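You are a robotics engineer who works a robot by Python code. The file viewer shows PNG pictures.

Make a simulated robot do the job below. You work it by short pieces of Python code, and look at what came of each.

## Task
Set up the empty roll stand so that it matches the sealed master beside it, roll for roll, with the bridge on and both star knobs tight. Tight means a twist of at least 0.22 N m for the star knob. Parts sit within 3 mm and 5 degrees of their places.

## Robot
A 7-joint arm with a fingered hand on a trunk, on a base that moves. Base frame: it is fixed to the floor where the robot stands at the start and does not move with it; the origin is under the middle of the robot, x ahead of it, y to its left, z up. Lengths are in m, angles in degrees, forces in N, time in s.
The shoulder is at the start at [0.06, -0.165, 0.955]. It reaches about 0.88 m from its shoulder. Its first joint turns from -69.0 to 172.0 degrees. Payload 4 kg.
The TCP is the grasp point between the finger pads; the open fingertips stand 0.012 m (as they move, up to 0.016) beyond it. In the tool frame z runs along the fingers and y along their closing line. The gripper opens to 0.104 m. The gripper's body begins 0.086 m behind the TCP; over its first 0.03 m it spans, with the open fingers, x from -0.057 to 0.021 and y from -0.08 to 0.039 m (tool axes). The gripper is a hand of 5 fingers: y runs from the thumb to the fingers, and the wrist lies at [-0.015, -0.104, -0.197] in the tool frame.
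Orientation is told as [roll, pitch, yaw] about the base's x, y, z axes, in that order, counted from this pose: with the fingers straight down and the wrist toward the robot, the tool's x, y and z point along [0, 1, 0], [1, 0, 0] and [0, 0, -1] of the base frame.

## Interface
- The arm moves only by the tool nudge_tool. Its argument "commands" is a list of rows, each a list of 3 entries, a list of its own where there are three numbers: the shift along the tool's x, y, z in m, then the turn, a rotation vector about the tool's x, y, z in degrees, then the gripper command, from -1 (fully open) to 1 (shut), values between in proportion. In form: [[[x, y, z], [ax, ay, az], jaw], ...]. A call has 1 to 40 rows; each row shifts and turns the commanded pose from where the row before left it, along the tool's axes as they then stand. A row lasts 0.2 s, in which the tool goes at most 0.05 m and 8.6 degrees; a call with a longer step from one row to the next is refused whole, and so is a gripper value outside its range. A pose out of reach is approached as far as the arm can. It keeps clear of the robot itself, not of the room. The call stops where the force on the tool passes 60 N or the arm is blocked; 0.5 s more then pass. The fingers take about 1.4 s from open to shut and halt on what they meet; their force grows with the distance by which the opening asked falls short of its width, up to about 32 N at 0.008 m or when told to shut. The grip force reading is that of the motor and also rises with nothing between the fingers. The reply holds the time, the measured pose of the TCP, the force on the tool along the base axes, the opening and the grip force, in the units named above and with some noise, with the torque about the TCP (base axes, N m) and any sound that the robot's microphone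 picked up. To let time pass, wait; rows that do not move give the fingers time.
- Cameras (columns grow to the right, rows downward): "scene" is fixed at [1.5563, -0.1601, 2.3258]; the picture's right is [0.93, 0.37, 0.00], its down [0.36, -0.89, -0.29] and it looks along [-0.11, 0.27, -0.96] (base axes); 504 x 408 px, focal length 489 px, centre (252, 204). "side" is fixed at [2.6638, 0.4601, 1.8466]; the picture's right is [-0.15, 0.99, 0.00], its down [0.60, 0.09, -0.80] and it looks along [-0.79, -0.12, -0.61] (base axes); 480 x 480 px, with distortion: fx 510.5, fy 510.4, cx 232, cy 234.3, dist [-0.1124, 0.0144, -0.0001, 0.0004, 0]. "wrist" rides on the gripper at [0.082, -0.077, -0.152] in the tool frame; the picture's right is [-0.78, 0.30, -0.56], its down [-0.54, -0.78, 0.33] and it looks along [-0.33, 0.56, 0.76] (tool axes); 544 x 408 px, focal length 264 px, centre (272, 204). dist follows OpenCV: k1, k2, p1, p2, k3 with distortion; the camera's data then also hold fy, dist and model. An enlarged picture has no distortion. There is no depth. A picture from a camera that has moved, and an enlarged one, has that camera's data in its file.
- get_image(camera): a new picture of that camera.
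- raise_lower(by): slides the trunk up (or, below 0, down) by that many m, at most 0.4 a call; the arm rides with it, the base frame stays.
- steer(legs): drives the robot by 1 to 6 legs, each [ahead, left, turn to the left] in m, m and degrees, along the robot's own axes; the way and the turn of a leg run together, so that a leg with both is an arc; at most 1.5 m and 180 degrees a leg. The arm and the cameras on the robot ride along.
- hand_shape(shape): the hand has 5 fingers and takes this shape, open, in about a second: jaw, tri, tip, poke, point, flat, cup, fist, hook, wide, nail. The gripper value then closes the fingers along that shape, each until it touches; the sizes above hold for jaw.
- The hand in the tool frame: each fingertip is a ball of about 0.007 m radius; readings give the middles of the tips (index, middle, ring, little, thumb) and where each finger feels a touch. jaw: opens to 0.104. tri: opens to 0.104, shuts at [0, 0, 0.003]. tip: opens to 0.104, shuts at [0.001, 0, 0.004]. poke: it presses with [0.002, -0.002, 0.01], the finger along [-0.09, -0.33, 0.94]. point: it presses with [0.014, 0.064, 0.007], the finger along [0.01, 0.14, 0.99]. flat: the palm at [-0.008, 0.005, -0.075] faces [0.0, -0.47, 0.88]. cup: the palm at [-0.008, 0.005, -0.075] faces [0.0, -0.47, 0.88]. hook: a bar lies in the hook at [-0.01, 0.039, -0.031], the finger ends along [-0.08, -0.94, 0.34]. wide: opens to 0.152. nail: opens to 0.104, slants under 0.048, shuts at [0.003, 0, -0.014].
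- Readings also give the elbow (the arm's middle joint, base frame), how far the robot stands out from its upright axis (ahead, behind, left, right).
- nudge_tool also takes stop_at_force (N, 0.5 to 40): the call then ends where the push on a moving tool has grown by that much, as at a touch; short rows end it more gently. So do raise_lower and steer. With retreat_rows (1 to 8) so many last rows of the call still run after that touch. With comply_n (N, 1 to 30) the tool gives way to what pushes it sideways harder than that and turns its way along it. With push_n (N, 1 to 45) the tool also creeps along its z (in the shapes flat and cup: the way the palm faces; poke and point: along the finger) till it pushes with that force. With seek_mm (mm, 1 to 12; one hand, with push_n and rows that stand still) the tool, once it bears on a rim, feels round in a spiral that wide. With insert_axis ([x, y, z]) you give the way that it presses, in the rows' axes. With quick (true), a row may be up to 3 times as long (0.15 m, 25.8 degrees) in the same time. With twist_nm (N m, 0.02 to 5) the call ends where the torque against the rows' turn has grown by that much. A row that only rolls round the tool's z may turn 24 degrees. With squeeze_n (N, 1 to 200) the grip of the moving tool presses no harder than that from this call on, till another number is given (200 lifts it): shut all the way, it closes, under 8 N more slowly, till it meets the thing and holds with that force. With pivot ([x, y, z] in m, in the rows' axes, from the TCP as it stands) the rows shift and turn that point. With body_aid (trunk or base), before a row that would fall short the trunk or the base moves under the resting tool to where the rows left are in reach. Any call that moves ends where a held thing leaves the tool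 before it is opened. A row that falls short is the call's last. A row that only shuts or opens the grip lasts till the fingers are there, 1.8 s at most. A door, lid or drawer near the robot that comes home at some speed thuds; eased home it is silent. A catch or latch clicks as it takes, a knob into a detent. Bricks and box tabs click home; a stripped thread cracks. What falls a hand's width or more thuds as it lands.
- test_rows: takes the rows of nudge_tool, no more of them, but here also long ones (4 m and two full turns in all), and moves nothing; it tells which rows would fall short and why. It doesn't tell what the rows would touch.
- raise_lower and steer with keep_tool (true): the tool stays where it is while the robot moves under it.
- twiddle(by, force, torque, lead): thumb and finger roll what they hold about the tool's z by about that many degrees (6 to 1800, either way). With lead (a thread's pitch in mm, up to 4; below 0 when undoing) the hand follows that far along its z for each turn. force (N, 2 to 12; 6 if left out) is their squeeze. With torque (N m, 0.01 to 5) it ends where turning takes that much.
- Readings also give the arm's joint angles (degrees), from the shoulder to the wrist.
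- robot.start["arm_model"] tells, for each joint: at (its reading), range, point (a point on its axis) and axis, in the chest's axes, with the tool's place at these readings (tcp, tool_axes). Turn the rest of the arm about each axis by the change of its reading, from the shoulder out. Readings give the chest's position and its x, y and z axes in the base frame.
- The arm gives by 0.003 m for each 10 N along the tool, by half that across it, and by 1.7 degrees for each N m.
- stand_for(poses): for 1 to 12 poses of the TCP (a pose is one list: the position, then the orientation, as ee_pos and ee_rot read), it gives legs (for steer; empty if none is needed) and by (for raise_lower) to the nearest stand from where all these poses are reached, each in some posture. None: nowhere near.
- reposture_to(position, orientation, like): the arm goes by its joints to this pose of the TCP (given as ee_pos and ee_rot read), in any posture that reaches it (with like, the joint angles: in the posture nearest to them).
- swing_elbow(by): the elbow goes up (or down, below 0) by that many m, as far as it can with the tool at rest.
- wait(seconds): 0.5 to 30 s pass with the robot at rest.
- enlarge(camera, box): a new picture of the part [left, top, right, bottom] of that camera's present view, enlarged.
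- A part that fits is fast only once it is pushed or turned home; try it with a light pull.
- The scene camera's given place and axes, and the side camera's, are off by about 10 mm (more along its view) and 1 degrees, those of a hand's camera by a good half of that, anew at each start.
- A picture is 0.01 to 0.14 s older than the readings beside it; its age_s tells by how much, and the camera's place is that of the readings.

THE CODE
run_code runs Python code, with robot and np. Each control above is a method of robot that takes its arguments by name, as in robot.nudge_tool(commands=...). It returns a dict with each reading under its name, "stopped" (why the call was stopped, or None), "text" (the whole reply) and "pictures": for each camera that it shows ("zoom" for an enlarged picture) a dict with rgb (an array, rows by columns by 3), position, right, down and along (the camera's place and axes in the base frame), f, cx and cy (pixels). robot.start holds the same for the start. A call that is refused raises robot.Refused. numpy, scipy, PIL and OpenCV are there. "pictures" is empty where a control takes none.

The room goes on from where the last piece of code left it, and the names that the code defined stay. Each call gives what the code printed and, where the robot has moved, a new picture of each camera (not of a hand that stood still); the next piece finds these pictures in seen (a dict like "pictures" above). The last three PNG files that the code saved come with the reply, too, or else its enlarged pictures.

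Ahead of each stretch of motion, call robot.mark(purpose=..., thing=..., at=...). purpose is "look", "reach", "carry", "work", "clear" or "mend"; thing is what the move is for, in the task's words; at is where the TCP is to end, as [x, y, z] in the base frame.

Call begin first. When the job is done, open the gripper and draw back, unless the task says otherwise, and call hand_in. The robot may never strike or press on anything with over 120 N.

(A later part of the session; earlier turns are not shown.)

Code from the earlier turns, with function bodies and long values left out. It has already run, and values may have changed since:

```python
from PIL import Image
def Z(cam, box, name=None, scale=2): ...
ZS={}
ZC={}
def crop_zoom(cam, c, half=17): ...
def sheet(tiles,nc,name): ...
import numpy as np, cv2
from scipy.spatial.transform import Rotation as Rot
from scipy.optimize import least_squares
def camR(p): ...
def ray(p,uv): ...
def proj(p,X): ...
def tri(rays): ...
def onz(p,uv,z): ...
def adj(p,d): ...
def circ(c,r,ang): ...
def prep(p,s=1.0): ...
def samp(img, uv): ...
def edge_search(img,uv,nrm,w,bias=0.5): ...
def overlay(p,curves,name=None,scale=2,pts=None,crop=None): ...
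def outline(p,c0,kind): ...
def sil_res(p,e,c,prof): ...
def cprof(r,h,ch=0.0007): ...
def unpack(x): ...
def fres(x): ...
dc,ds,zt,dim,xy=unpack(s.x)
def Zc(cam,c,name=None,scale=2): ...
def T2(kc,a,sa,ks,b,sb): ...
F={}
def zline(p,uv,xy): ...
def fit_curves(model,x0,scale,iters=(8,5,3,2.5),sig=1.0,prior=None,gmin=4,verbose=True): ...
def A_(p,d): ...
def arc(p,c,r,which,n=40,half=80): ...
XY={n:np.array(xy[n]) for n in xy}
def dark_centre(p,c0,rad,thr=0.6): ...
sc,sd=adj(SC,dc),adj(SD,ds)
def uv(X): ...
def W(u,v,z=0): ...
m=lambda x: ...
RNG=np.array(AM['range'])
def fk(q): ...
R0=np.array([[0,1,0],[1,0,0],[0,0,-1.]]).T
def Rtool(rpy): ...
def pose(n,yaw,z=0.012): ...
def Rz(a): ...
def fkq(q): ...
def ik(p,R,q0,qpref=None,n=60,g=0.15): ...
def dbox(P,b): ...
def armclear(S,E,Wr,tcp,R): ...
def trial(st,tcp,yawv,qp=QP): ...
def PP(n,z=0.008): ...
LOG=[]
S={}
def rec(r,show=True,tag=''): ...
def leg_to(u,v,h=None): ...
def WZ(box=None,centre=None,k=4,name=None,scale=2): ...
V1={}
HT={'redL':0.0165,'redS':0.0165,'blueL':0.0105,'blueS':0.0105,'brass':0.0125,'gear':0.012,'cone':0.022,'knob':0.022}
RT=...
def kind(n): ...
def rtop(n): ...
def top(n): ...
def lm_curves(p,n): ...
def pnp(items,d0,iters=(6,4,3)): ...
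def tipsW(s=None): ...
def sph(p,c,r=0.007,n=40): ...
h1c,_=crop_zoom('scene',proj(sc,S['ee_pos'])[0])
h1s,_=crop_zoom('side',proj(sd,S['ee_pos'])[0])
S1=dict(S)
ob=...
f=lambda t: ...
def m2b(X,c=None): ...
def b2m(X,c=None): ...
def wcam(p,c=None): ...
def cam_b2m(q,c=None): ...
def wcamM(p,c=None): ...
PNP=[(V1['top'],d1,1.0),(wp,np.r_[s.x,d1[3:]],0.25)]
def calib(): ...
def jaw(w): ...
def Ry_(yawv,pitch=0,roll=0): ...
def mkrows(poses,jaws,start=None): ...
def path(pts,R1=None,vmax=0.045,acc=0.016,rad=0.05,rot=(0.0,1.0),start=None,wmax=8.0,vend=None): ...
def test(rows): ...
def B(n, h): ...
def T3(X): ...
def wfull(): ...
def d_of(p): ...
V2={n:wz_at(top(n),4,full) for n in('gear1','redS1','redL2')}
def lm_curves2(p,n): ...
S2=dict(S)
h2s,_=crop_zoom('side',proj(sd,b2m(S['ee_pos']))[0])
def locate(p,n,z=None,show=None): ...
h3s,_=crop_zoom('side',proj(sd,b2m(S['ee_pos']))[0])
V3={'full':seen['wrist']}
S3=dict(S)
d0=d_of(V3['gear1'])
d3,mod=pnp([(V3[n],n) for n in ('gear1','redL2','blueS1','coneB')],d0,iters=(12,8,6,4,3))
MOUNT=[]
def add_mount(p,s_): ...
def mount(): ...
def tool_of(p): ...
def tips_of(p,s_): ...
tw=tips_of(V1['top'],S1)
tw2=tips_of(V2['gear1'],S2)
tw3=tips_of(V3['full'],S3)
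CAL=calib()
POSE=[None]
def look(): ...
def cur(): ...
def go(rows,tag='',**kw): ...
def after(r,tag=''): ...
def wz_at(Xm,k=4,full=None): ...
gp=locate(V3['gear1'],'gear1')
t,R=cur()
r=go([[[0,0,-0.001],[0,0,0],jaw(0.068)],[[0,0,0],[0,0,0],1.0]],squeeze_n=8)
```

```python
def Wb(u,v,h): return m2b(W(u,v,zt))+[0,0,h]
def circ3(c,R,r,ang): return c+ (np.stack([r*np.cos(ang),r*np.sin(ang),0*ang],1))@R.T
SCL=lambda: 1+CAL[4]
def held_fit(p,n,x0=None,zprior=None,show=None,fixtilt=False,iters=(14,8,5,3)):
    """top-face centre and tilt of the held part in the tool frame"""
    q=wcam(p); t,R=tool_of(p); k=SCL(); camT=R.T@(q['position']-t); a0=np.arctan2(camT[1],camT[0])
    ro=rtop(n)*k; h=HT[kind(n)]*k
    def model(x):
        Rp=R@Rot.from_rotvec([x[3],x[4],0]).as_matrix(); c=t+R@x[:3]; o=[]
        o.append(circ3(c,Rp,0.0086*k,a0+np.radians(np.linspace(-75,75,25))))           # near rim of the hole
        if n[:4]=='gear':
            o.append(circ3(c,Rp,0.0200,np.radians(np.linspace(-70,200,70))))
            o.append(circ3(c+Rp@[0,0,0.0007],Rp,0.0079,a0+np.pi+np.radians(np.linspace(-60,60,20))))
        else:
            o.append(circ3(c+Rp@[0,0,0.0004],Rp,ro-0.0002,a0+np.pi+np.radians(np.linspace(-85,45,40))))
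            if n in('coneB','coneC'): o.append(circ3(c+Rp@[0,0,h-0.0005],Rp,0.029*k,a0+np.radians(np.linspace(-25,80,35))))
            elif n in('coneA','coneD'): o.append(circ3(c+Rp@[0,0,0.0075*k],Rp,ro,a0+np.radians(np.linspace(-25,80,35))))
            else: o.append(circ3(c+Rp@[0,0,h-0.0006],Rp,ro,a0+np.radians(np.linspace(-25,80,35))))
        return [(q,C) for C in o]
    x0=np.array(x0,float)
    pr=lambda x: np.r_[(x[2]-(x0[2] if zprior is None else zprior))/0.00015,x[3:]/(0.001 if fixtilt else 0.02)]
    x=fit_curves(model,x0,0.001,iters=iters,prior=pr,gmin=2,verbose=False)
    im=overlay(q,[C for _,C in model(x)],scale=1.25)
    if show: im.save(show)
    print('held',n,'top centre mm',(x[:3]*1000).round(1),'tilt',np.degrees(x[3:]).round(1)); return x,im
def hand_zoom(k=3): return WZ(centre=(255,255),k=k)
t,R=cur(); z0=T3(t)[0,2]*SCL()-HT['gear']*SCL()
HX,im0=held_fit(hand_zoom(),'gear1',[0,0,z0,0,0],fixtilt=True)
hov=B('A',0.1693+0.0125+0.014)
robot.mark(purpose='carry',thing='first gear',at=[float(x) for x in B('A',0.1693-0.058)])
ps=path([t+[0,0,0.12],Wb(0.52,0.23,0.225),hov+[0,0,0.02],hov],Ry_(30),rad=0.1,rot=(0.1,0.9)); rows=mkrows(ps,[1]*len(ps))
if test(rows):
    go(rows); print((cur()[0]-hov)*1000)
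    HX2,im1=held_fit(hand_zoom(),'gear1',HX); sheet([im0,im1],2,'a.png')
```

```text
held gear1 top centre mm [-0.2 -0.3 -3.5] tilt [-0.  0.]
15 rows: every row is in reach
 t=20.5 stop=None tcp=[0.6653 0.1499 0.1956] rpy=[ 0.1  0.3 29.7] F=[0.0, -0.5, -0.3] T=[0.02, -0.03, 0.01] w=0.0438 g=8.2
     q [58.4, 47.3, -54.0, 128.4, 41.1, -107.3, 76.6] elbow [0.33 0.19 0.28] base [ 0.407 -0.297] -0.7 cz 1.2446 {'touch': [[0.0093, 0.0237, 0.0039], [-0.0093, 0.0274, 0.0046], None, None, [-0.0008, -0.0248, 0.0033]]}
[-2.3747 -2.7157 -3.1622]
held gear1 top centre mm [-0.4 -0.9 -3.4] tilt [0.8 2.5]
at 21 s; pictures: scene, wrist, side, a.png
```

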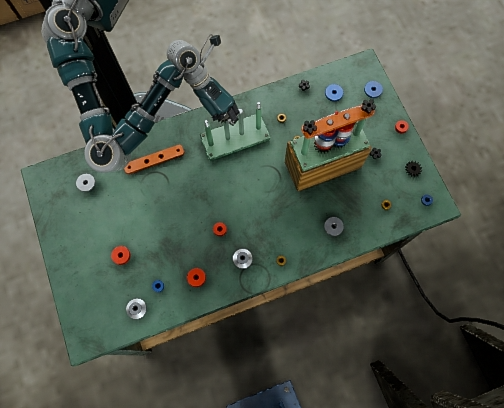

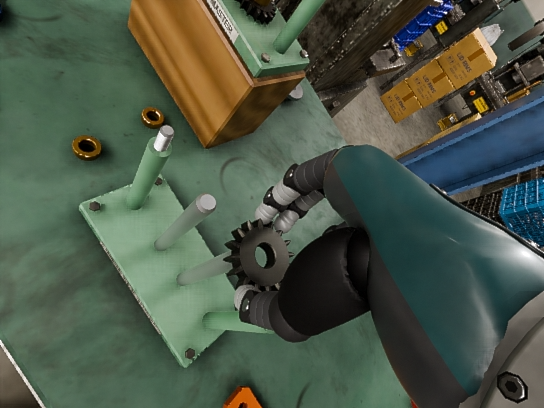

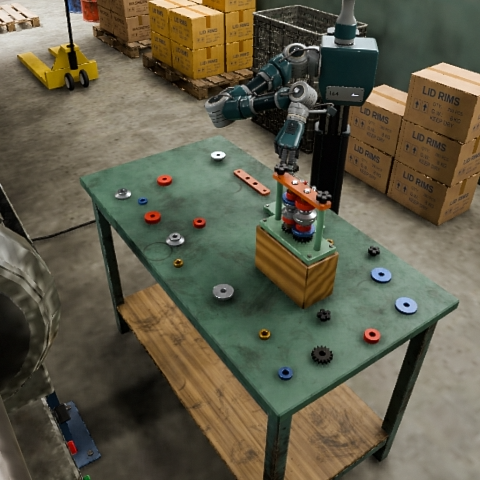

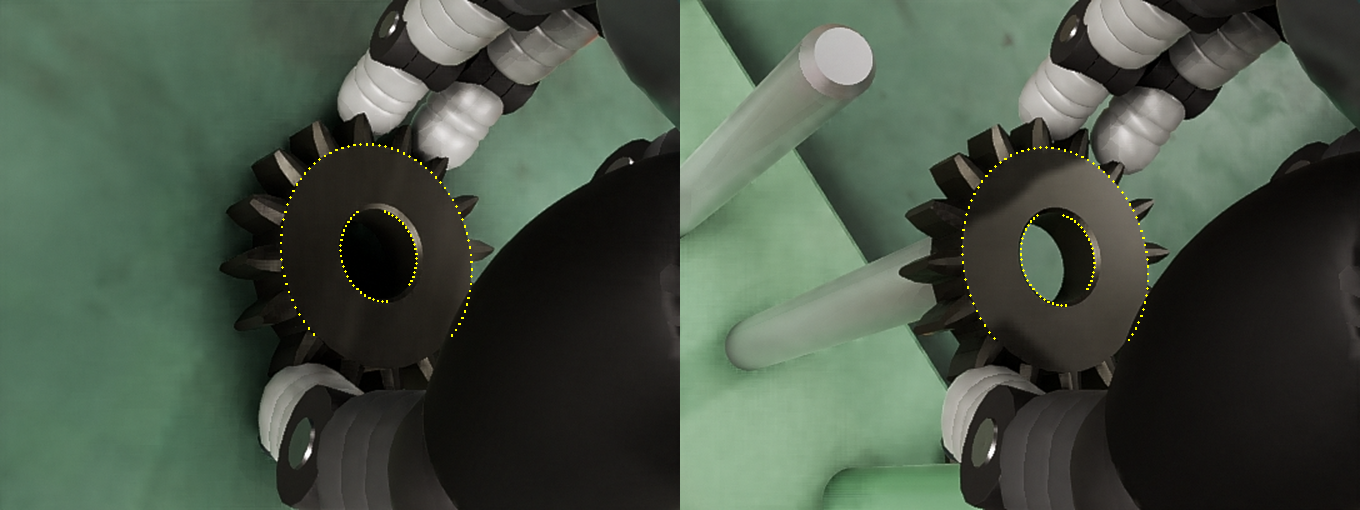

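```python
# gear thickness from the two fixed cameras (pictures from the start)
for n in('gear1','gear2'):
    pc,ps_=A_(ZC[n],dc),A_(ZS[n],ds)
    def model(x):
        c=(x[0],x[1],zt+x[2]); return [(pc,arc(pc,c,x[3],'near',half=70)),(ps_,arc(ps_,c,x[3],'all')),(pc,arc(pc,c,x[4],'all')),(ps_,arc(ps_,c,x[4],'all'))]
    x=fit_curves(model,[*XY[n],0.013,0.0085,0.0203],0.001,iters=(4,3,2.5),gmin=2); print(n,x,(x[:2]-XY[n])*1000); XY[n]=x[:2]
for n in('knob1','knob2'):
    a=dark_centre(ZC[n],proj(A_(ZC[n],dc),top(n))[0],17); b=dark_centre(ZS[n],proj(A_(ZS[n],ds),top(n))[0],19)
    X,e=tri([ray(adj(ZC[n],dc),a),ray(adj(ZS[n],ds),b)]); print(n,X[2]-zt,(X[:2]-XY[n])*1000,e); XY[n]=X[:2]
rng=np.random.default_rng(0)
def probe_cmd(n=8,amp=0.06):
    obs=[]
    for i in range(n):
        d=rng.uniform(-amp,amp,3); d[2]=-abs(d[2]); rv=rng.uniform(-12,12,3); rv[2]*=2
        r=robot.test_rows(commands=[[list(map(float,d)),list(map(float,rv)),1.0]])
        if r['text'].startswith('every row'): obs.append((d,Rot.from_rotvec(np.radians(rv)).as_matrix(),np.array(r['fingertips at the last pose, as now bent (base frame)'])))
    t,R=cur(); ft=np.array(S['fingertips'])
    def f(x):
        Rc=Rot.from_rotvec(x[3:6]).as_matrix()@R; T=ft+x[6:].reshape(5,3)
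        return np.concatenate([((t+x[:3]+Rc@d+T@(Rc@Q).T-o)/0.0003).ravel() for d,Q,o in obs]+[x[6:]/0.0005])
    s=least_squares(f,np.zeros(21),x_scale=0.001); print('cmd-true mm',(s.x[:3]*1000).round(1),'deg',np.degrees(s.x[3:6]).round(2),'rms',np.sqrt(np.mean(s.fun**2)).round(2),len(obs))
    return t+s.x[:3],Rot.from_rotvec(s.x[3:6]).as_matrix()@R
CMD=probe_cmd()
V4={n:wz_at(top(n),5) for n in('B','P2','brass3','brass4')}
d0=d_of(V4['B']); d4,mod=pnp([(V4[n],n) for n in V4],d0,iters=(12,8,5,3)); print(d0,d4)
sheet([overlay(A_(V4[k],d4),[C for q,C in mod(d4) if q['_src'] is V4[k]],scale=1) for k in V4],2,'a.png')
```

```text
fit med res 0.17 n 273 / 280
gear1 [1.1138 0.067  0.0125 0.0088 0.0206] [-0.0113 -0.0575]
fit med res 0.22 n 256 / 280
gear2 [1.8135 0.5599 0.0127 0.009  0.0206] [ 0.0393 -0.0147]
knob1 0.023152322548121496 [ 0.1847 -0.8228] [np.float64(0.00010745258307266957), np.float64(0.0001074525830728562)]
knob2 0.022471458282064205 [-0.0569 -0.1696] [np.float64(4.538421089714786e-05), np.float64(4.5384210897176524e-05)]
cmd-true mm [0.5 2.1 1.4] deg [-0.48 -0.26  0.37] rms 0.83 8
fit med res 0.9 n 316 / 320
[-0.0067 -0.004  -0.005   0.0049  0.0039 -0.0092] [-0.0064 -0.0049 -0.0052  0.0051  0.0055 -0.0084]
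at 21 s; pictures: scene, wrist, side, a.png
```

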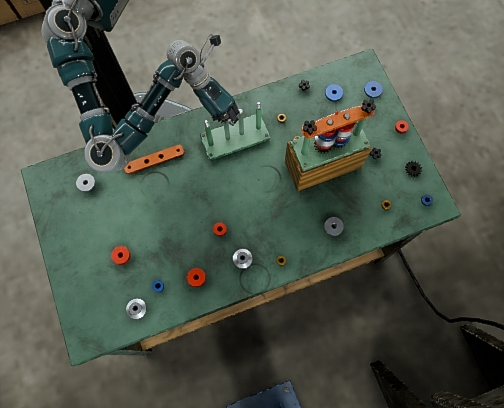

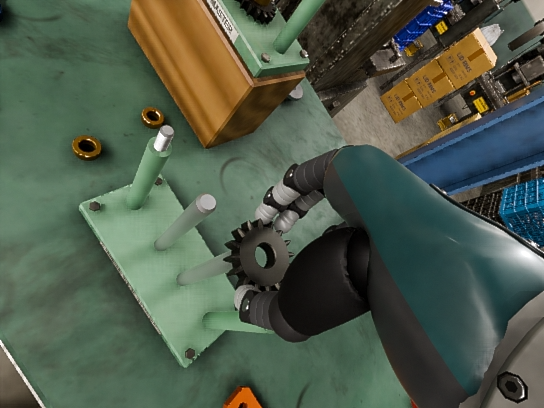

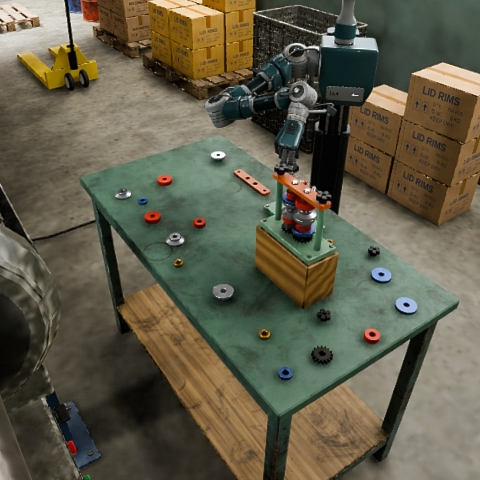

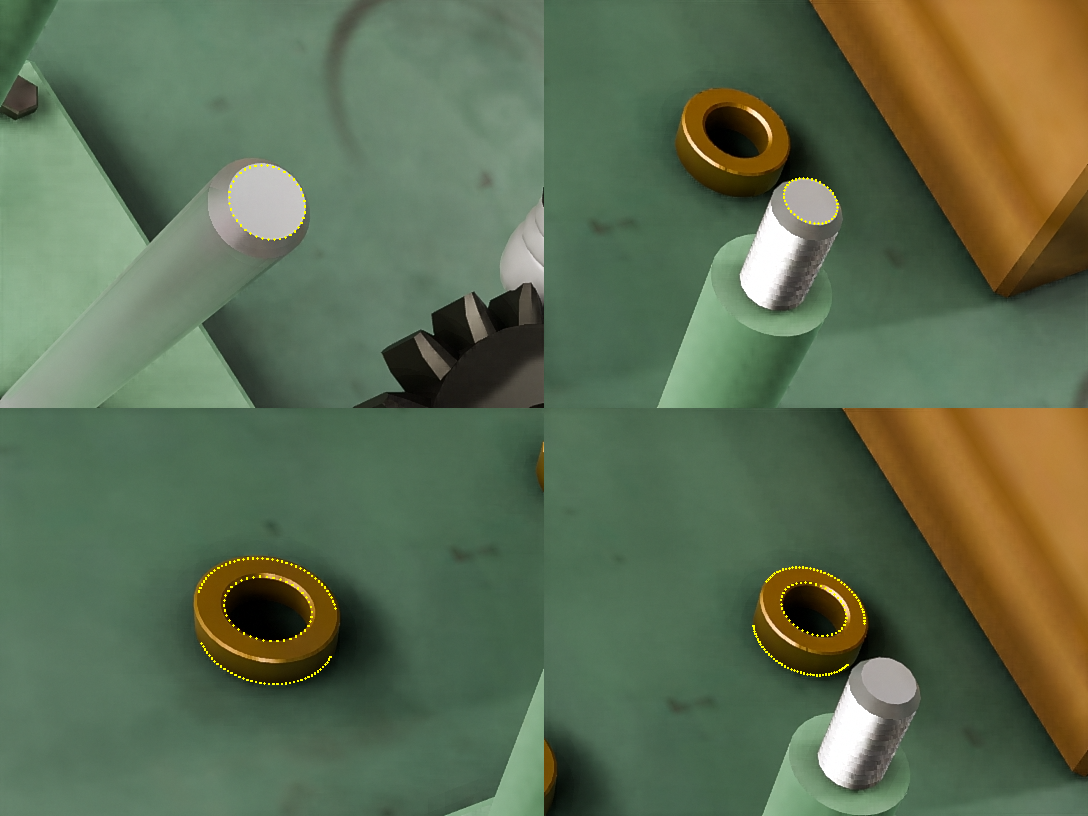

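```python
HT['gear']=0.0125; RT['gear']=0.0206
PNP.append((V4['B'],d4,1.0)); CAL=calib()
def held_fit(p,n,x0,free,iters=(14,8,5,3)):
    """x = top-face centre (3), tilt (2) in the tool frame, size scale; free = indices fitted"""
    q=wcam(p); t,R=tool_of(p); camT=R.T@(q['position']-t); a0=np.arctan2(camT[1],camT[0]); x0=np.array(x0,float)
    def fullx(y): x=x0.copy(); x[free]=y; return x
    def model(y):
        x=fullx(y); k=SCL()*(1+x[5]); ro=rtop(n)*k; h=HT[kind(n)]*k
        Rp=R@Rot.from_rotvec([x[3],x[4],0]).as_matrix(); c=t+R@x[:3]; o=[]
        o.append(circ3(c,Rp,0.0090*k,a0+np.radians(np.linspace(-55,55,20))))
        if n[:4]=='gear':
            o.append(circ3(c,Rp,ro,np.radians(np.linspace(-70,200,70))))
        else:
            o.append(circ3(c+Rp@[0,0,0.0005],Rp,ro-0.0001,a0+np.pi+np.radians(np.linspace(-85,45,40))))
            if n in('coneB','coneC'): o.append(circ3(c+Rp@[0,0,h-0.0006],Rp,0.029*k,a0+np.radians(np.linspace(-15,80,35))))
            elif n in('coneA','coneD'): o.append(circ3(c+Rp@[0,0,0.0075*k],Rp,ro,a0+np.radians(np.linspace(-15,80,35))))
            else: o.append(circ3(c+Rp@[0,0,h-0.0007],Rp,ro,a0+np.radians(np.linspace(-15,80,35))))
        return [(q,C) for C in o]
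    y=fit_curves(model,x0[free],0.001,iters=iters,gmin=2,verbose=False); x=fullx(y)
    im=overlay(q,[C for _,C in model(y)],scale=1.25)
    print('held',n,'top centre mm',(x[:3]*1000).round(1),'tilt',np.degrees(x[3:5]).round(1),'size',round(x[5],4)); return x,im
z0=(T3(tool_of(V3['gear1'])[0])[0,2]-HT['gear'])*SCL()
hx,im0=held_fit(V3['gear1'],'gear1',[0,0,z0,0,0,0],[0,1,5])
hx2,im1=held_fit(hand_zoom(),'gear1',hx,[0,1,2,3,4])
def stand_fix(names,k=5):
    """shift (base frame) of the stand as the wrist camera sees it now against the calibration"""
    vs={n:wz_at(top(n),k) for n in names}
    def model(x):
        o=[]
        for n,p in vs.items():
            q=wcamM(p); o+=[(q,C+[x[0],x[1],0]) for C in lm_curves(q,n)]
        return o
    x=fit_curves(model,[0,0],0.001,iters=(16,9,5,3),verbose=False); print('stand shift mm',(x*1000).round(2))
    n=names[0]; return np.r_[x,0],overlay(wcamM(vs[n]),[C for q,C in model(x) if q['_src'] is vs[n]],scale=1.25)
sh,im2=stand_fix(['B','P2'])
def part_bottom(hx,n):
    t,R=cur(); Rp=R@Rot.from_rotvec([hx[3],hx[4],0]).as_matrix(); return t+R@hx[:3]+Rp@[0,0,HT[kind(n)]*SCL()],Rp
pb_,Rp=part_bottom(hx2,'gear1'); shaft=m2b(F['A']+sh); print('shaft top - part bottom mm',(shaft-pb_)*1000,'axis',Rp[:,2])
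hs,_=crop_zoom('side',proj(sd,b2m(cur()[0]))[0]); q=A_(hs,ds)
im3=overlay(q,[circ(b2m(pb_),0.0206,np.linspace(0,6.28,40)),circ(b2m(pb_)+[0,0,0.0125],0.0206,np.linspace(0,6.28,40)),circ(F['A'],0.0059,np.linspace(0,6.28,20))],scale=2.5,crop=[104,138,376,342])
sheet([im0,im1,im2,im3],2,'a.png')
```

```text
cal [ 0.0099 -0.0049  0.0097  0.0062 -0.0145  0.0087 -0.0003  0.0072 -0.0051 -0.0043  0.0018 -0.0005  0.0001] rms 0.63
held gear1 top centre mm [-1.1  0.8  0.3] tilt [0. 0.] size 0.0035
held gear1 top centre mm [-3.4  2.4  3. ] tilt [-0.1  1.2] size 0.0035
stand shift mm [0.08 0.37]
shaft top - part bottom mm [ 1.1608  7.0841 -8.1408] axis [ 0.0046  0.0219 -0.9997]
at 21 s; pictures: a.png
```

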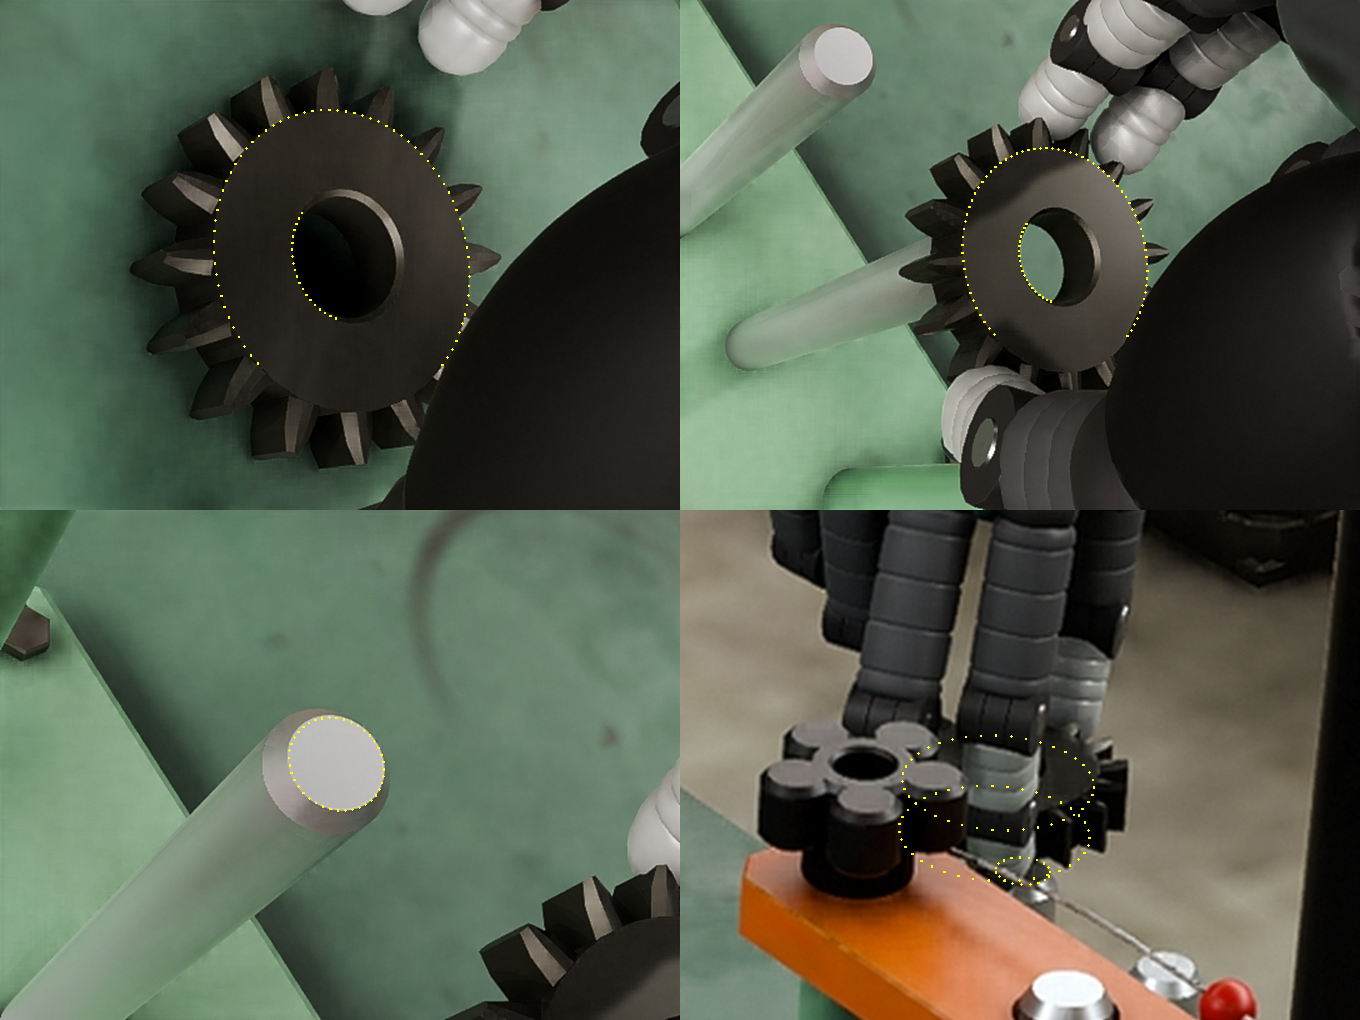

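```python
hx[2]=-0.0005
hx2,im1=held_fit(hand_zoom(4),'gear1',hx,[0,1,3,4,5])
pb_,Rp=part_bottom(hx2,'gear1'); print('shaft top - part bottom mm',(shaft-pb_)*1000,'axis',Rp[:,2])
a=np.linspace(0,6.28,60)
im3=overlay(q,[circ(b2m(pb_)+[0,0,0.0125],0.0206,a),circ(b2m(pb_)+[0,0,0.011],0.0272,a),circ(F['A'],0.0059,a[::3])]+[sph(q,b2m(x),n=16) for x in tips_of(S['full'],S)[[0,1,4]]],scale=5,crop=[190,190,326,292])
im3=Image.eval(im3,lambda v:int(255*(v/255)**0.6))
sheet([im1,im3],2,'a.png'); print(S['fingertips'])
```

```text
held gear1 top centre mm [-1.7  0.8 -0.5] tilt [-0.1  1.2] size -0.0186
shaft top - part bottom mm [  2.1759   4.958  -11.6285] axis [ 0.0033  0.0221 -0.9998]
[[0.0082, 0.0288, 0.0038], [-0.0091, 0.0316, 0.0034], [-0.0248, -0.0051, -0.0646], [-0.0373, -0.0053, -0.0698], [-0.0012, -0.0293, 0.0032]]
at 21 s; pictures: a.png
```

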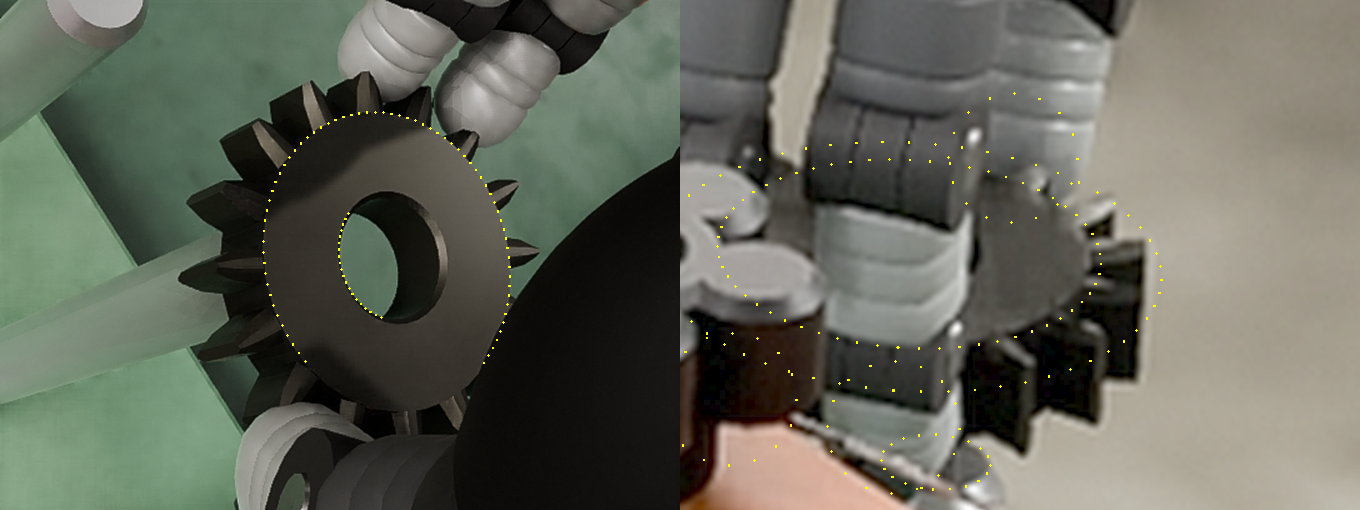

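```python
CMDS=[CMD]
def apply_rows(pose,rows):
    p,R=pose
    for d,rv,j in rows: p=p+R@np.array(d); R=R@Rot.from_rotvec(np.radians(rv)).as_matrix()
    return p,R
def err(): 
    t,R=cur(); c,Rc=CMDS[0]; return t-c,Rot.from_matrix(R@Rc.T).as_rotvec()
def go(rows,tag='',**kw):
    r=robot.nudge_tool(commands=rows,**kw); after(r,tag)
    CMDS[0]=apply_rows(CMDS[0],rows)
    if r['stopped'] or any(k in kw for k in('comply_n','push_n','body_aid')): CMDS[0]=probe_cmd()
    e,w=err(); print('     true-cmd mm',(e*1000).round(1),'deg',np.degrees(w).round(2)); return r
def plan(pts,R1=None,j=1.0,comp=True,**kw):
    """rows through true-pose points; comp: allow for the present tracking error"""
    e,w=err() if comp else (np.zeros(3),np.zeros(3))
    R1=None if R1 is None else Rot.from_rotvec(-w).as_matrix()@R1
    ps=path([np.array(p)-e for p in pts],R1,start=CMDS[0],**kw)
    return mkrows(ps,[j]*len(ps) if np.isscalar(j) else j(len(ps)),start=CMDS[0])
hx[2]=0.0004
hx2,im1=held_fit(hand_zoom(4),'gear1',hx,[0,1,3,4,5])
pb_,Rp=part_bottom(hx2,'gear1'); d=shaft-pb_+[0,0,0.003]; print(d*1000)
rows=plan([cur()[0]+d],vmax=0.006,acc=0.004); go(rows)
pz=hand_zoom(4); hx2,im1=held_fit(pz,'gear1',hx2,[0,1,3,4,5]); sh,im2=stand_fix(['B','P2']); shaft=m2b(F['A']+sh)
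pb_,Rp=part_bottom(hx2,'gear1'); print('shaft top - part bottom mm',(shaft-pb_)*1000,'axis',Rp[:,2])
im2=overlay(wcam(pz),[circ(shaft,0.0058,a),circ(shaft-[0,0,0.003],0.0075,a),circ(pb_,0.008,a)],scale=1.25)
sheet([im1,im2],2,'a.png')
```

```text
held gear1 top centre mm [-2.1  1.2  0.4] tilt [-0.1  1.2] size -0.0129
[ 1.9163  5.5129 -7.7259]
 t=21.4 stop=None tcp=[0.67   0.1458 0.1905] rpy=[ 0.1  0.3 29.6] F=[0.0, 0.0, -1.8] T=[0.0, -0.06, 0.03] w=0.0438 g=7.7
     q [58.1, 46.3, -54.8, 127.9, 39.9, -107.2, 77.0] elbow [0.33 0.19 0.28] base [ 0.407 -0.296] -0.7 cz 1.2445 {'touch': [[0.0105, 0.024, 0.0038], [-0.0083, 0.027, 0.0045], None, None, [-0.0008, -0.0261, 0.0039]]}
     true-cmd mm [-1.7 -1.3  1.3] deg [ 0.49  0.3  -0.42]
held gear1 top centre mm [-2.   1.   0.4] tilt [-0.9  0.8] size -0.0156
stand shift mm [-0.9   0.31]
shaft top - part bottom mm [ 0.4023 -0.8991 -5.6927] axis [ 0.0139  0.0114 -0.9998]
at 21 s; pictures: scene, wrist, side, a.png
```

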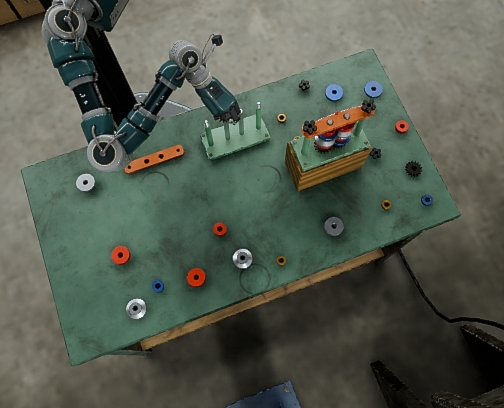

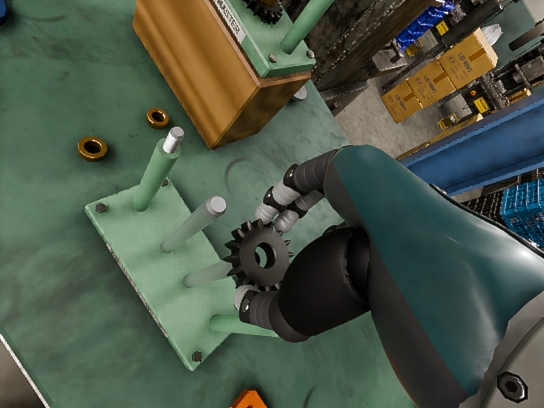

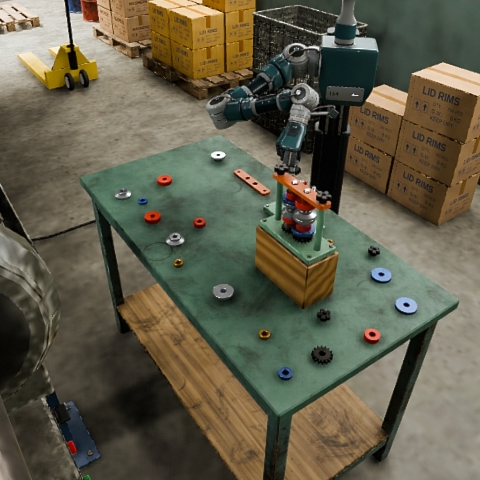

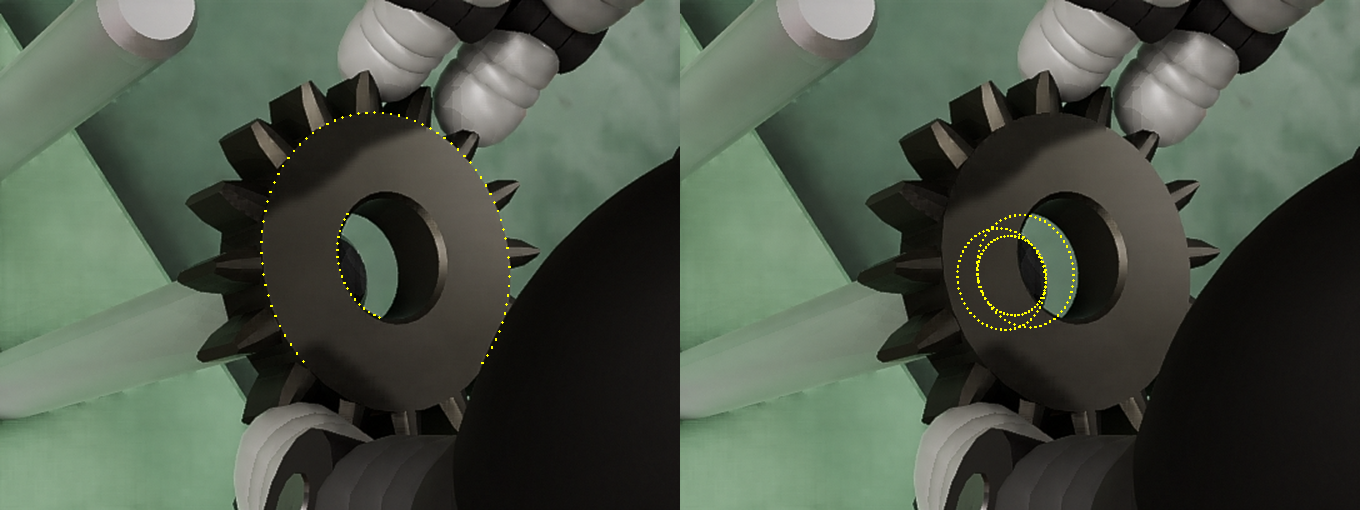

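```python
def rows_from(offsets,j=1.0):
    """rows from cumulative base-frame offsets of the commanded pose"""
    c,R=CMDS[0]; js=[j]*len(offsets) if np.isscalar(j) else j
    return mkrows([(c+np.array(o),R) for o in offsets],js,start=CMDS[0])
d=shaft-pb_; t,R=cur(); total=t[2]-(shaft[2]-0.056)
zs=[0.002,0.005,0.008,0.011]; zs+=list(np.linspace(zs[-1],total,int(np.ceil((total-zs[-1])/0.01))+1)[1:])
rows=rows_from([[d[0],d[1],-z] for z in zs])
r=go(rows,stop_at_force=6); print(r['fingertips'])
pz=hand_zoom(3); hx3,im1=held_fit(pz,'gear1',hx2,[0,1,3,4,5]); im1.save('a.png')
```

```text
t=25.1 stop=None tcp=[0.6721 0.1492 0.1144] rpy=[ 0.   0.1 29.8] F=[0.8, -2.6, 0.4] T=[0.0, -0.01, 0.02] w=0.0442 g=7.7
     q [50.7, 47.6, -60.7, 125.7, 30.6, -98.3, 79.2] elbow [0.31 0.18 0.25] base [ 0.407 -0.296] -0.7 cz 1.2434 {'touch': [[0.0087, 0.0243, 0.0037], [-0.0101, 0.0257, 0.0043], None, None, [0.0001, -0.0253, 0.003]]}
     true-cmd mm [ 1.6 -1.4  0.7] deg [ 0.4   0.12 -0.21]
[[0.008, 0.0297, 0.0042], [-0.0094, 0.0309, 0.0037], [-0.0248, -0.0051, -0.0646], [-0.0373, -0.0053, -0.0698], [-0.0005, -0.0291, 0.0032]]
held gear1 top centre mm [-2.   1.2  0.4] tilt [-2.6  0.2] size -0.0327
at 25 s; pictures: scene, wrist, side, a.png
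```

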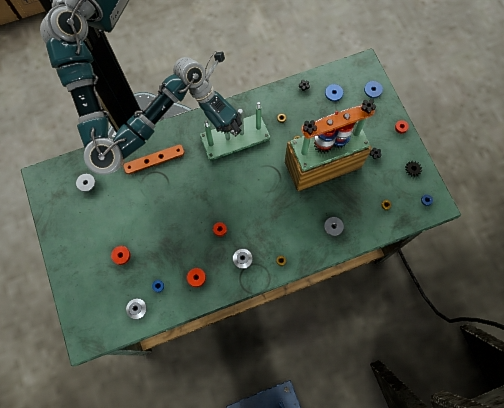

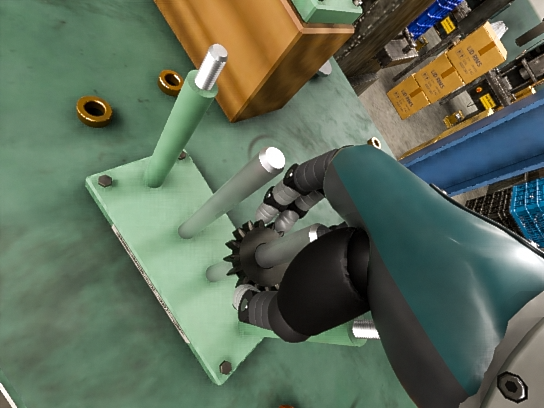

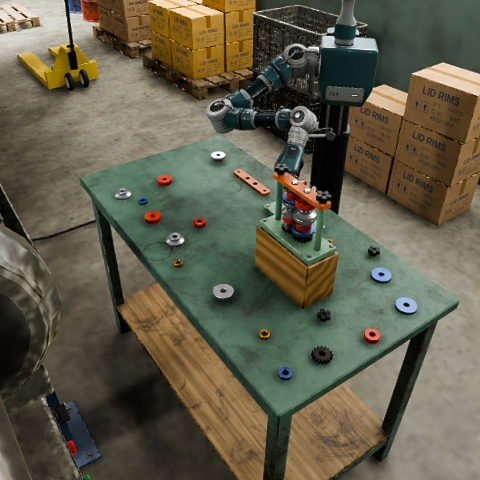

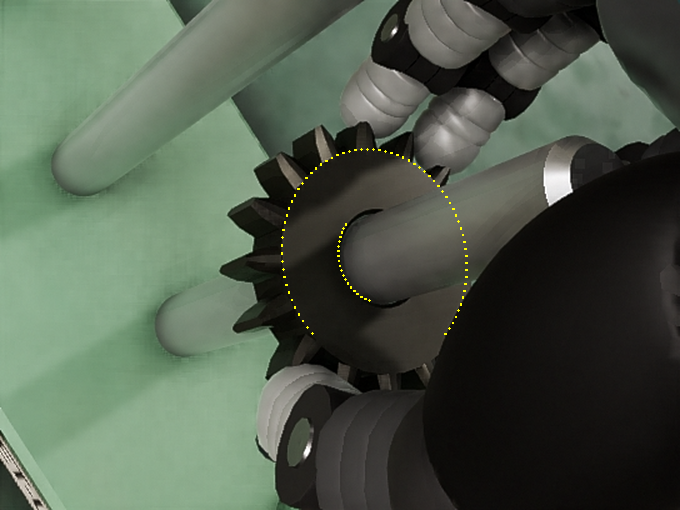

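```python
def chest(s_): return np.array(s_['chest position']),np.array(s_['chest axes']).T
def sim(q,poses,ch,Wt=np.ones(7),qp=None,g=0.0,sub=2,limw=0.0):
    c,Rc=ch; q=np.array(q,float); out=[]
    t,Rq,_,_=fkq(q); prev=(c+Rc@t,Rc@Rq)
    for P,R in poses:
        for k in range(1,sub+1):
            p=prev[0]+(P-prev[0])*k/sub; Rr=prev[1]@cv2.Rodrigues(cv2.Rodrigues(prev[1].T@R)[0]*k/sub)[0]
            p=Rc.T@(p-c); Rr=Rc.T@Rr
            for it in range(3):
                t,Rq,pts,axs=fkq(q); e=np.r_[p-t,0.3*cv2.Rodrigues(Rr@Rq.T)[0].ravel()]
                J=np.vstack([np.cross(axs,t-pts).T,0.3*axs.T]); w=Wt.copy()
                for _ in range(2):
                    Jp=(J*w).T@np.linalg.inv((J*w)@J.T+2e-5*np.eye(6)); dq=Jp@e
                    if qp is not None and it==0: dq+=(np.eye(7)-Jp@J)@np.radians(qp-q)*g
                    qn=q+np.degrees(dq); bad=(qn<RNG[:,0])|(qn>RNG[:,1])
                    if not bad.any(): break
                    w=np.where(bad,1e-4,w)
                dq*=min(1,0.25/(np.abs(dq).max()+1e-9)); q=np.clip(q+np.degrees(dq),RNG[:,0],RNG[:,1])
        t,Rq,pts,axs=fkq(q); out.append((q.copy(),pts@Rc.T+c,np.linalg.norm(p-t))); prev=(P,R)
    return out
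def pose_of(s_): return np.array(s_['ee_pos']),Rtool(s_['ee_rot'])
segs=[]
L=[l for l in LOG if 'joint angles' in l]
for l in L: print(l['clock'],l['joint angles'])
i1=[l['clock'] for l in L].index(10.9)
a_,b_=L[i1],L[i1+1]; e=pose_of(b_); segs.append((a_,b_,path([e[0]+[0,0,0.13],e[0]],e[1],rad=0.1,rot=(0,0.85),start=pose_of(a_))))
a_,b_=L[i1+1],L[i1+2]; e=pose_of(b_); segs.append((a_,b_,path([e[0]],e[1],vmax=0.02,acc=0.008,start=pose_of(a_))))
a_,b_=L[i1+3],L[i1+4]; e=pose_of(b_); segs.append((a_,b_,path([pose_of(a_)[0]+[0,0,0.12],Wb(0.52,0.23,0.225),e[0]+[0,0,0.02],e[0]],e[1],rad=0.1,rot=(0.1,0.9),start=pose_of(a_))))
a_,b_=L[i1+5],L[i1+6]; e=pose_of(b_); segs.append((a_,b_,path([e[0]],e[1],vmax=0.005,start=pose_of(a_))))
for a_,b_,ps in segs:
    o=sim(a_['joint angles'],ps,chest(a_)); print(o[-1][0].round(1),b_['joint angles'])
WZ(centre=(150,285),k=3.5,name='a.png');
```

```text
0.0 [0.5, 132.4, 34.2, 101.0, 121.2, -75.0, 32.1]
0.9 [0.4, 132.4, 34.2, 101.0, 121.3, -75.0, 32.1]
5.9 [-12.2, 117.3, 12.3, 133.7, 74.0, -49.3, 64.5]
10.9 [-11.9, 117.1, 12.1, 133.8, 74.1, -49.5, 64.3]
14.5 [17.3, 100.1, -52.7, 112.6, 37.6, -47.7, 96.4]
15.7 [15.9, 94.8, -54.5, 109.2, 31.6, -47.6, 99.8]
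17.0 [15.9, 94.8, -54.5, 109.3, 31.8, -47.7, 99.7]
20.5 [58.4, 47.3, -54.0, 128.4, 41.1, -107.3, 76.6]
21.4 [58.1, 46.3, -54.8, 127.9, 39.9, -107.2, 77.0]
25.1 [50.7, 47.6, -60.7, 125.7, 30.6, -98.3, 79.2]
[ 17.5 100.  -53.  112.1  37.8 -47.   96. ] [17.3, 100.1, -52.7, 112.6, 37.6, -47.7, 96.4]
[ 15.9  94.4 -54.6 108.6  31.6 -47.3  99.5] [15.9, 94.8, -54.5, 109.2, 31.6, -47.6, 99.8]
[  49.1   41.4  -42.9  128.2   34.5 -112.8   68.9] [58.4, 47.3, -54.0, 128.4, 41.1, -107.3, 76.6]
[ 49.9  48.  -60.1 125.5  30.5 -97.6  78.7] [50.7, 47.6, -60.7, 125.7, 30.6, -98.3, 79.2]
at 25 s; pictures: a.png
```

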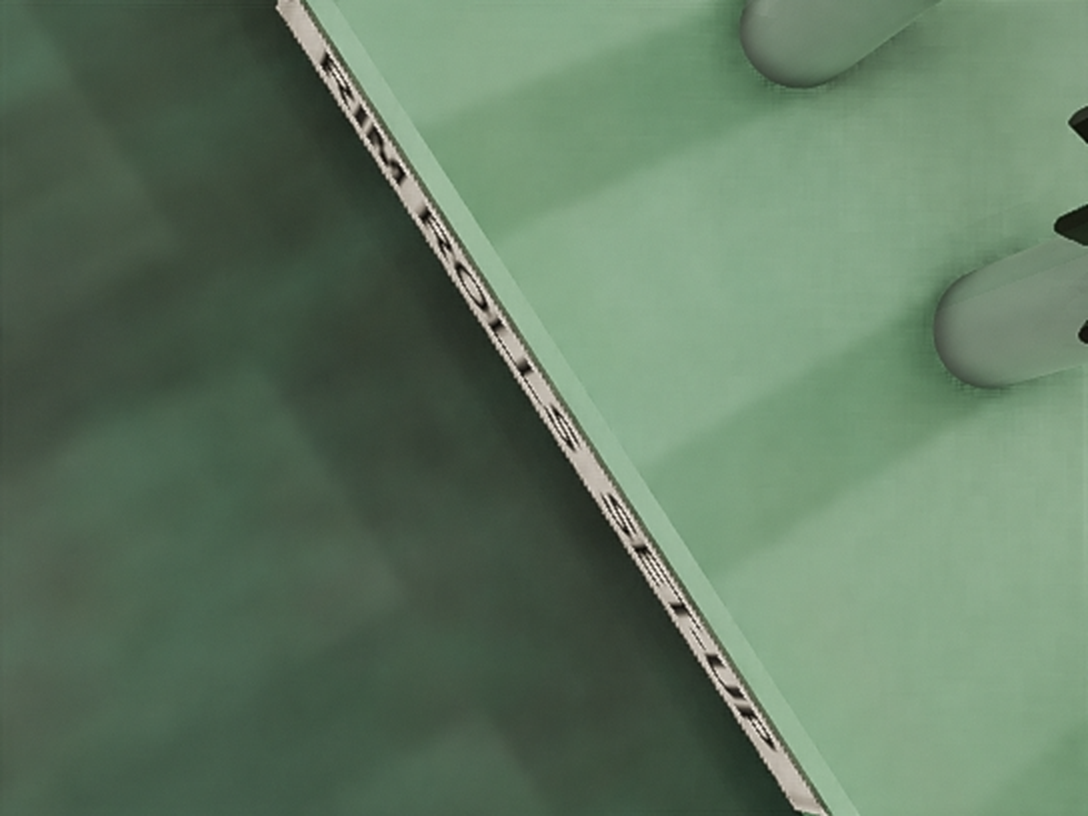

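```python
t1,R1_=tool_of(V1['top'])
for nm,a_,b_ in (('little PIP',(535,640),(393,445)),('ring PIP',(630,605),(463,510)),('middle PIP',(870,555),(543,565)),('index PIP',(850,410),(645,552)),('little MCP',(520,560),(385,285)),('ring MCP',(615,505),(457,318))):
    X,e=tri([ray(adj(h1c,dc),np.array(a_)/2.5),ray(adj(h1s,ds),np.array(b_)/2.5)]); print(nm,R1_.T@(m2b(X)-t1),round(e[0]*2,4))
r=go(rows_from([[-0.001,0.001,-0.005],[-0.001,0.001,-0.009]]),stop_at_force=4)
if not r['stopped']:
    robot.mark(purpose='clear',thing='first gear',at=[float(x) for x in B('A',0.235)])
    rows=[[[0,0,0],[0,0,0],jaw(0.074)]]+plan([B('A',0.235)],j=jaw(0.074))
    r=go(rows); print(r['text'])
```

```text
little PIP [-0.0472  0.0169 -0.0441] 0.0001
ring PIP [-0.0312  0.0267 -0.0349] 0.0007
middle PIP [-0.0096  0.0642 -0.0422] 0.0005
index PIP [ 0.0123  0.0506 -0.0415] 0.0049
little MCP [-0.0487  0.0205 -0.0819] 0.0001
ring MCP [-0.0325  0.0306 -0.0801] 0.0003
 t=26.1 stop=None tcp=[0.6729 0.1447 0.1064] rpy=[-0.   0.3 29.8] F=[0.8, -2.8, -0.9] T=[-0.01, -0.04, -0.01] w=0.045 g=8.5
     q [49.8, 47.2, -61.3, 125.2, 29.5, -97.6, 79.5] elbow [0.31 0.18 0.25] base [ 0.407 -0.296] -0.7 cz 1.2434 {'touch': [[0.0062, 0.0256, 0.0041], [-0.0089, 0.0264, 0.0034], None, None, [-0.0009, -0.0251, 0.0028]]}
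     true-cmd mm [0.3 1.3 1.8] deg [ 0.39  0.27 -0.22]
 t=29.0 stop=None tcp=[0.6677 0.1508 0.2376] rpy=[-0.3 -0.2 29.7] F=[0.0, 0.6, -0.2] T=[-0.01, -0.01, 0.02] w=0.0741 g=0.1
     q [69.1, 48.6, -59.1, 127.6, 48.6, -107.5, 79.2] elbow [0.33 0.21 0.33] base [ 0.407 -0.296] -0.7 cz 1.2479 
     true-cmd mm [ 0.3 -0.4  1. ] deg [-0.03 -0.03 -0.35]
clock: 29.0
ee_pos: [1.227, 0.4331, 1.0836]
ee_rot: [-0.3, 0.0, -18.1]
wrist_force: [0.0, 0.6, -0.2]
wrist_torque: [-0.01, -0.01, 0.02]
gripper_width: 0.0741
grasp_force: 0.1
shape: tri
fingertips: [[0.0073, 0.044, 0.0042], [-0.0088, 0.0445, 0.0038], [-0.0247, -0.0068, -0.0564], [-0.036, -0.0076, -0.0626], [0.0, -0.0449, 0.0034]]
joint angles: [69.1, 48.6, -59.1, 127.6, 48.6, -107.5, 79.2]
elbow: [1.021, 0.171, 1.1716]
joints allow a turn about the tool's z of: [90.0, -240.0]
trunk travel left (down, up): [-0.74, 0.17]
robot x, y, heading: [0.7402, 0.5837, -0.7]
stands out: [0.559, 0.24, 0.24, 0.487]
chest position: [0.7414, 0.5778, 1.2479]
chest axes: [[1.0, -0.0082, -0.0023], [0.0082, 1.0, 0.0026], [0.0022, -0.0026, 1.0]]
at 29 s; pictures: scene, wrist, side
```

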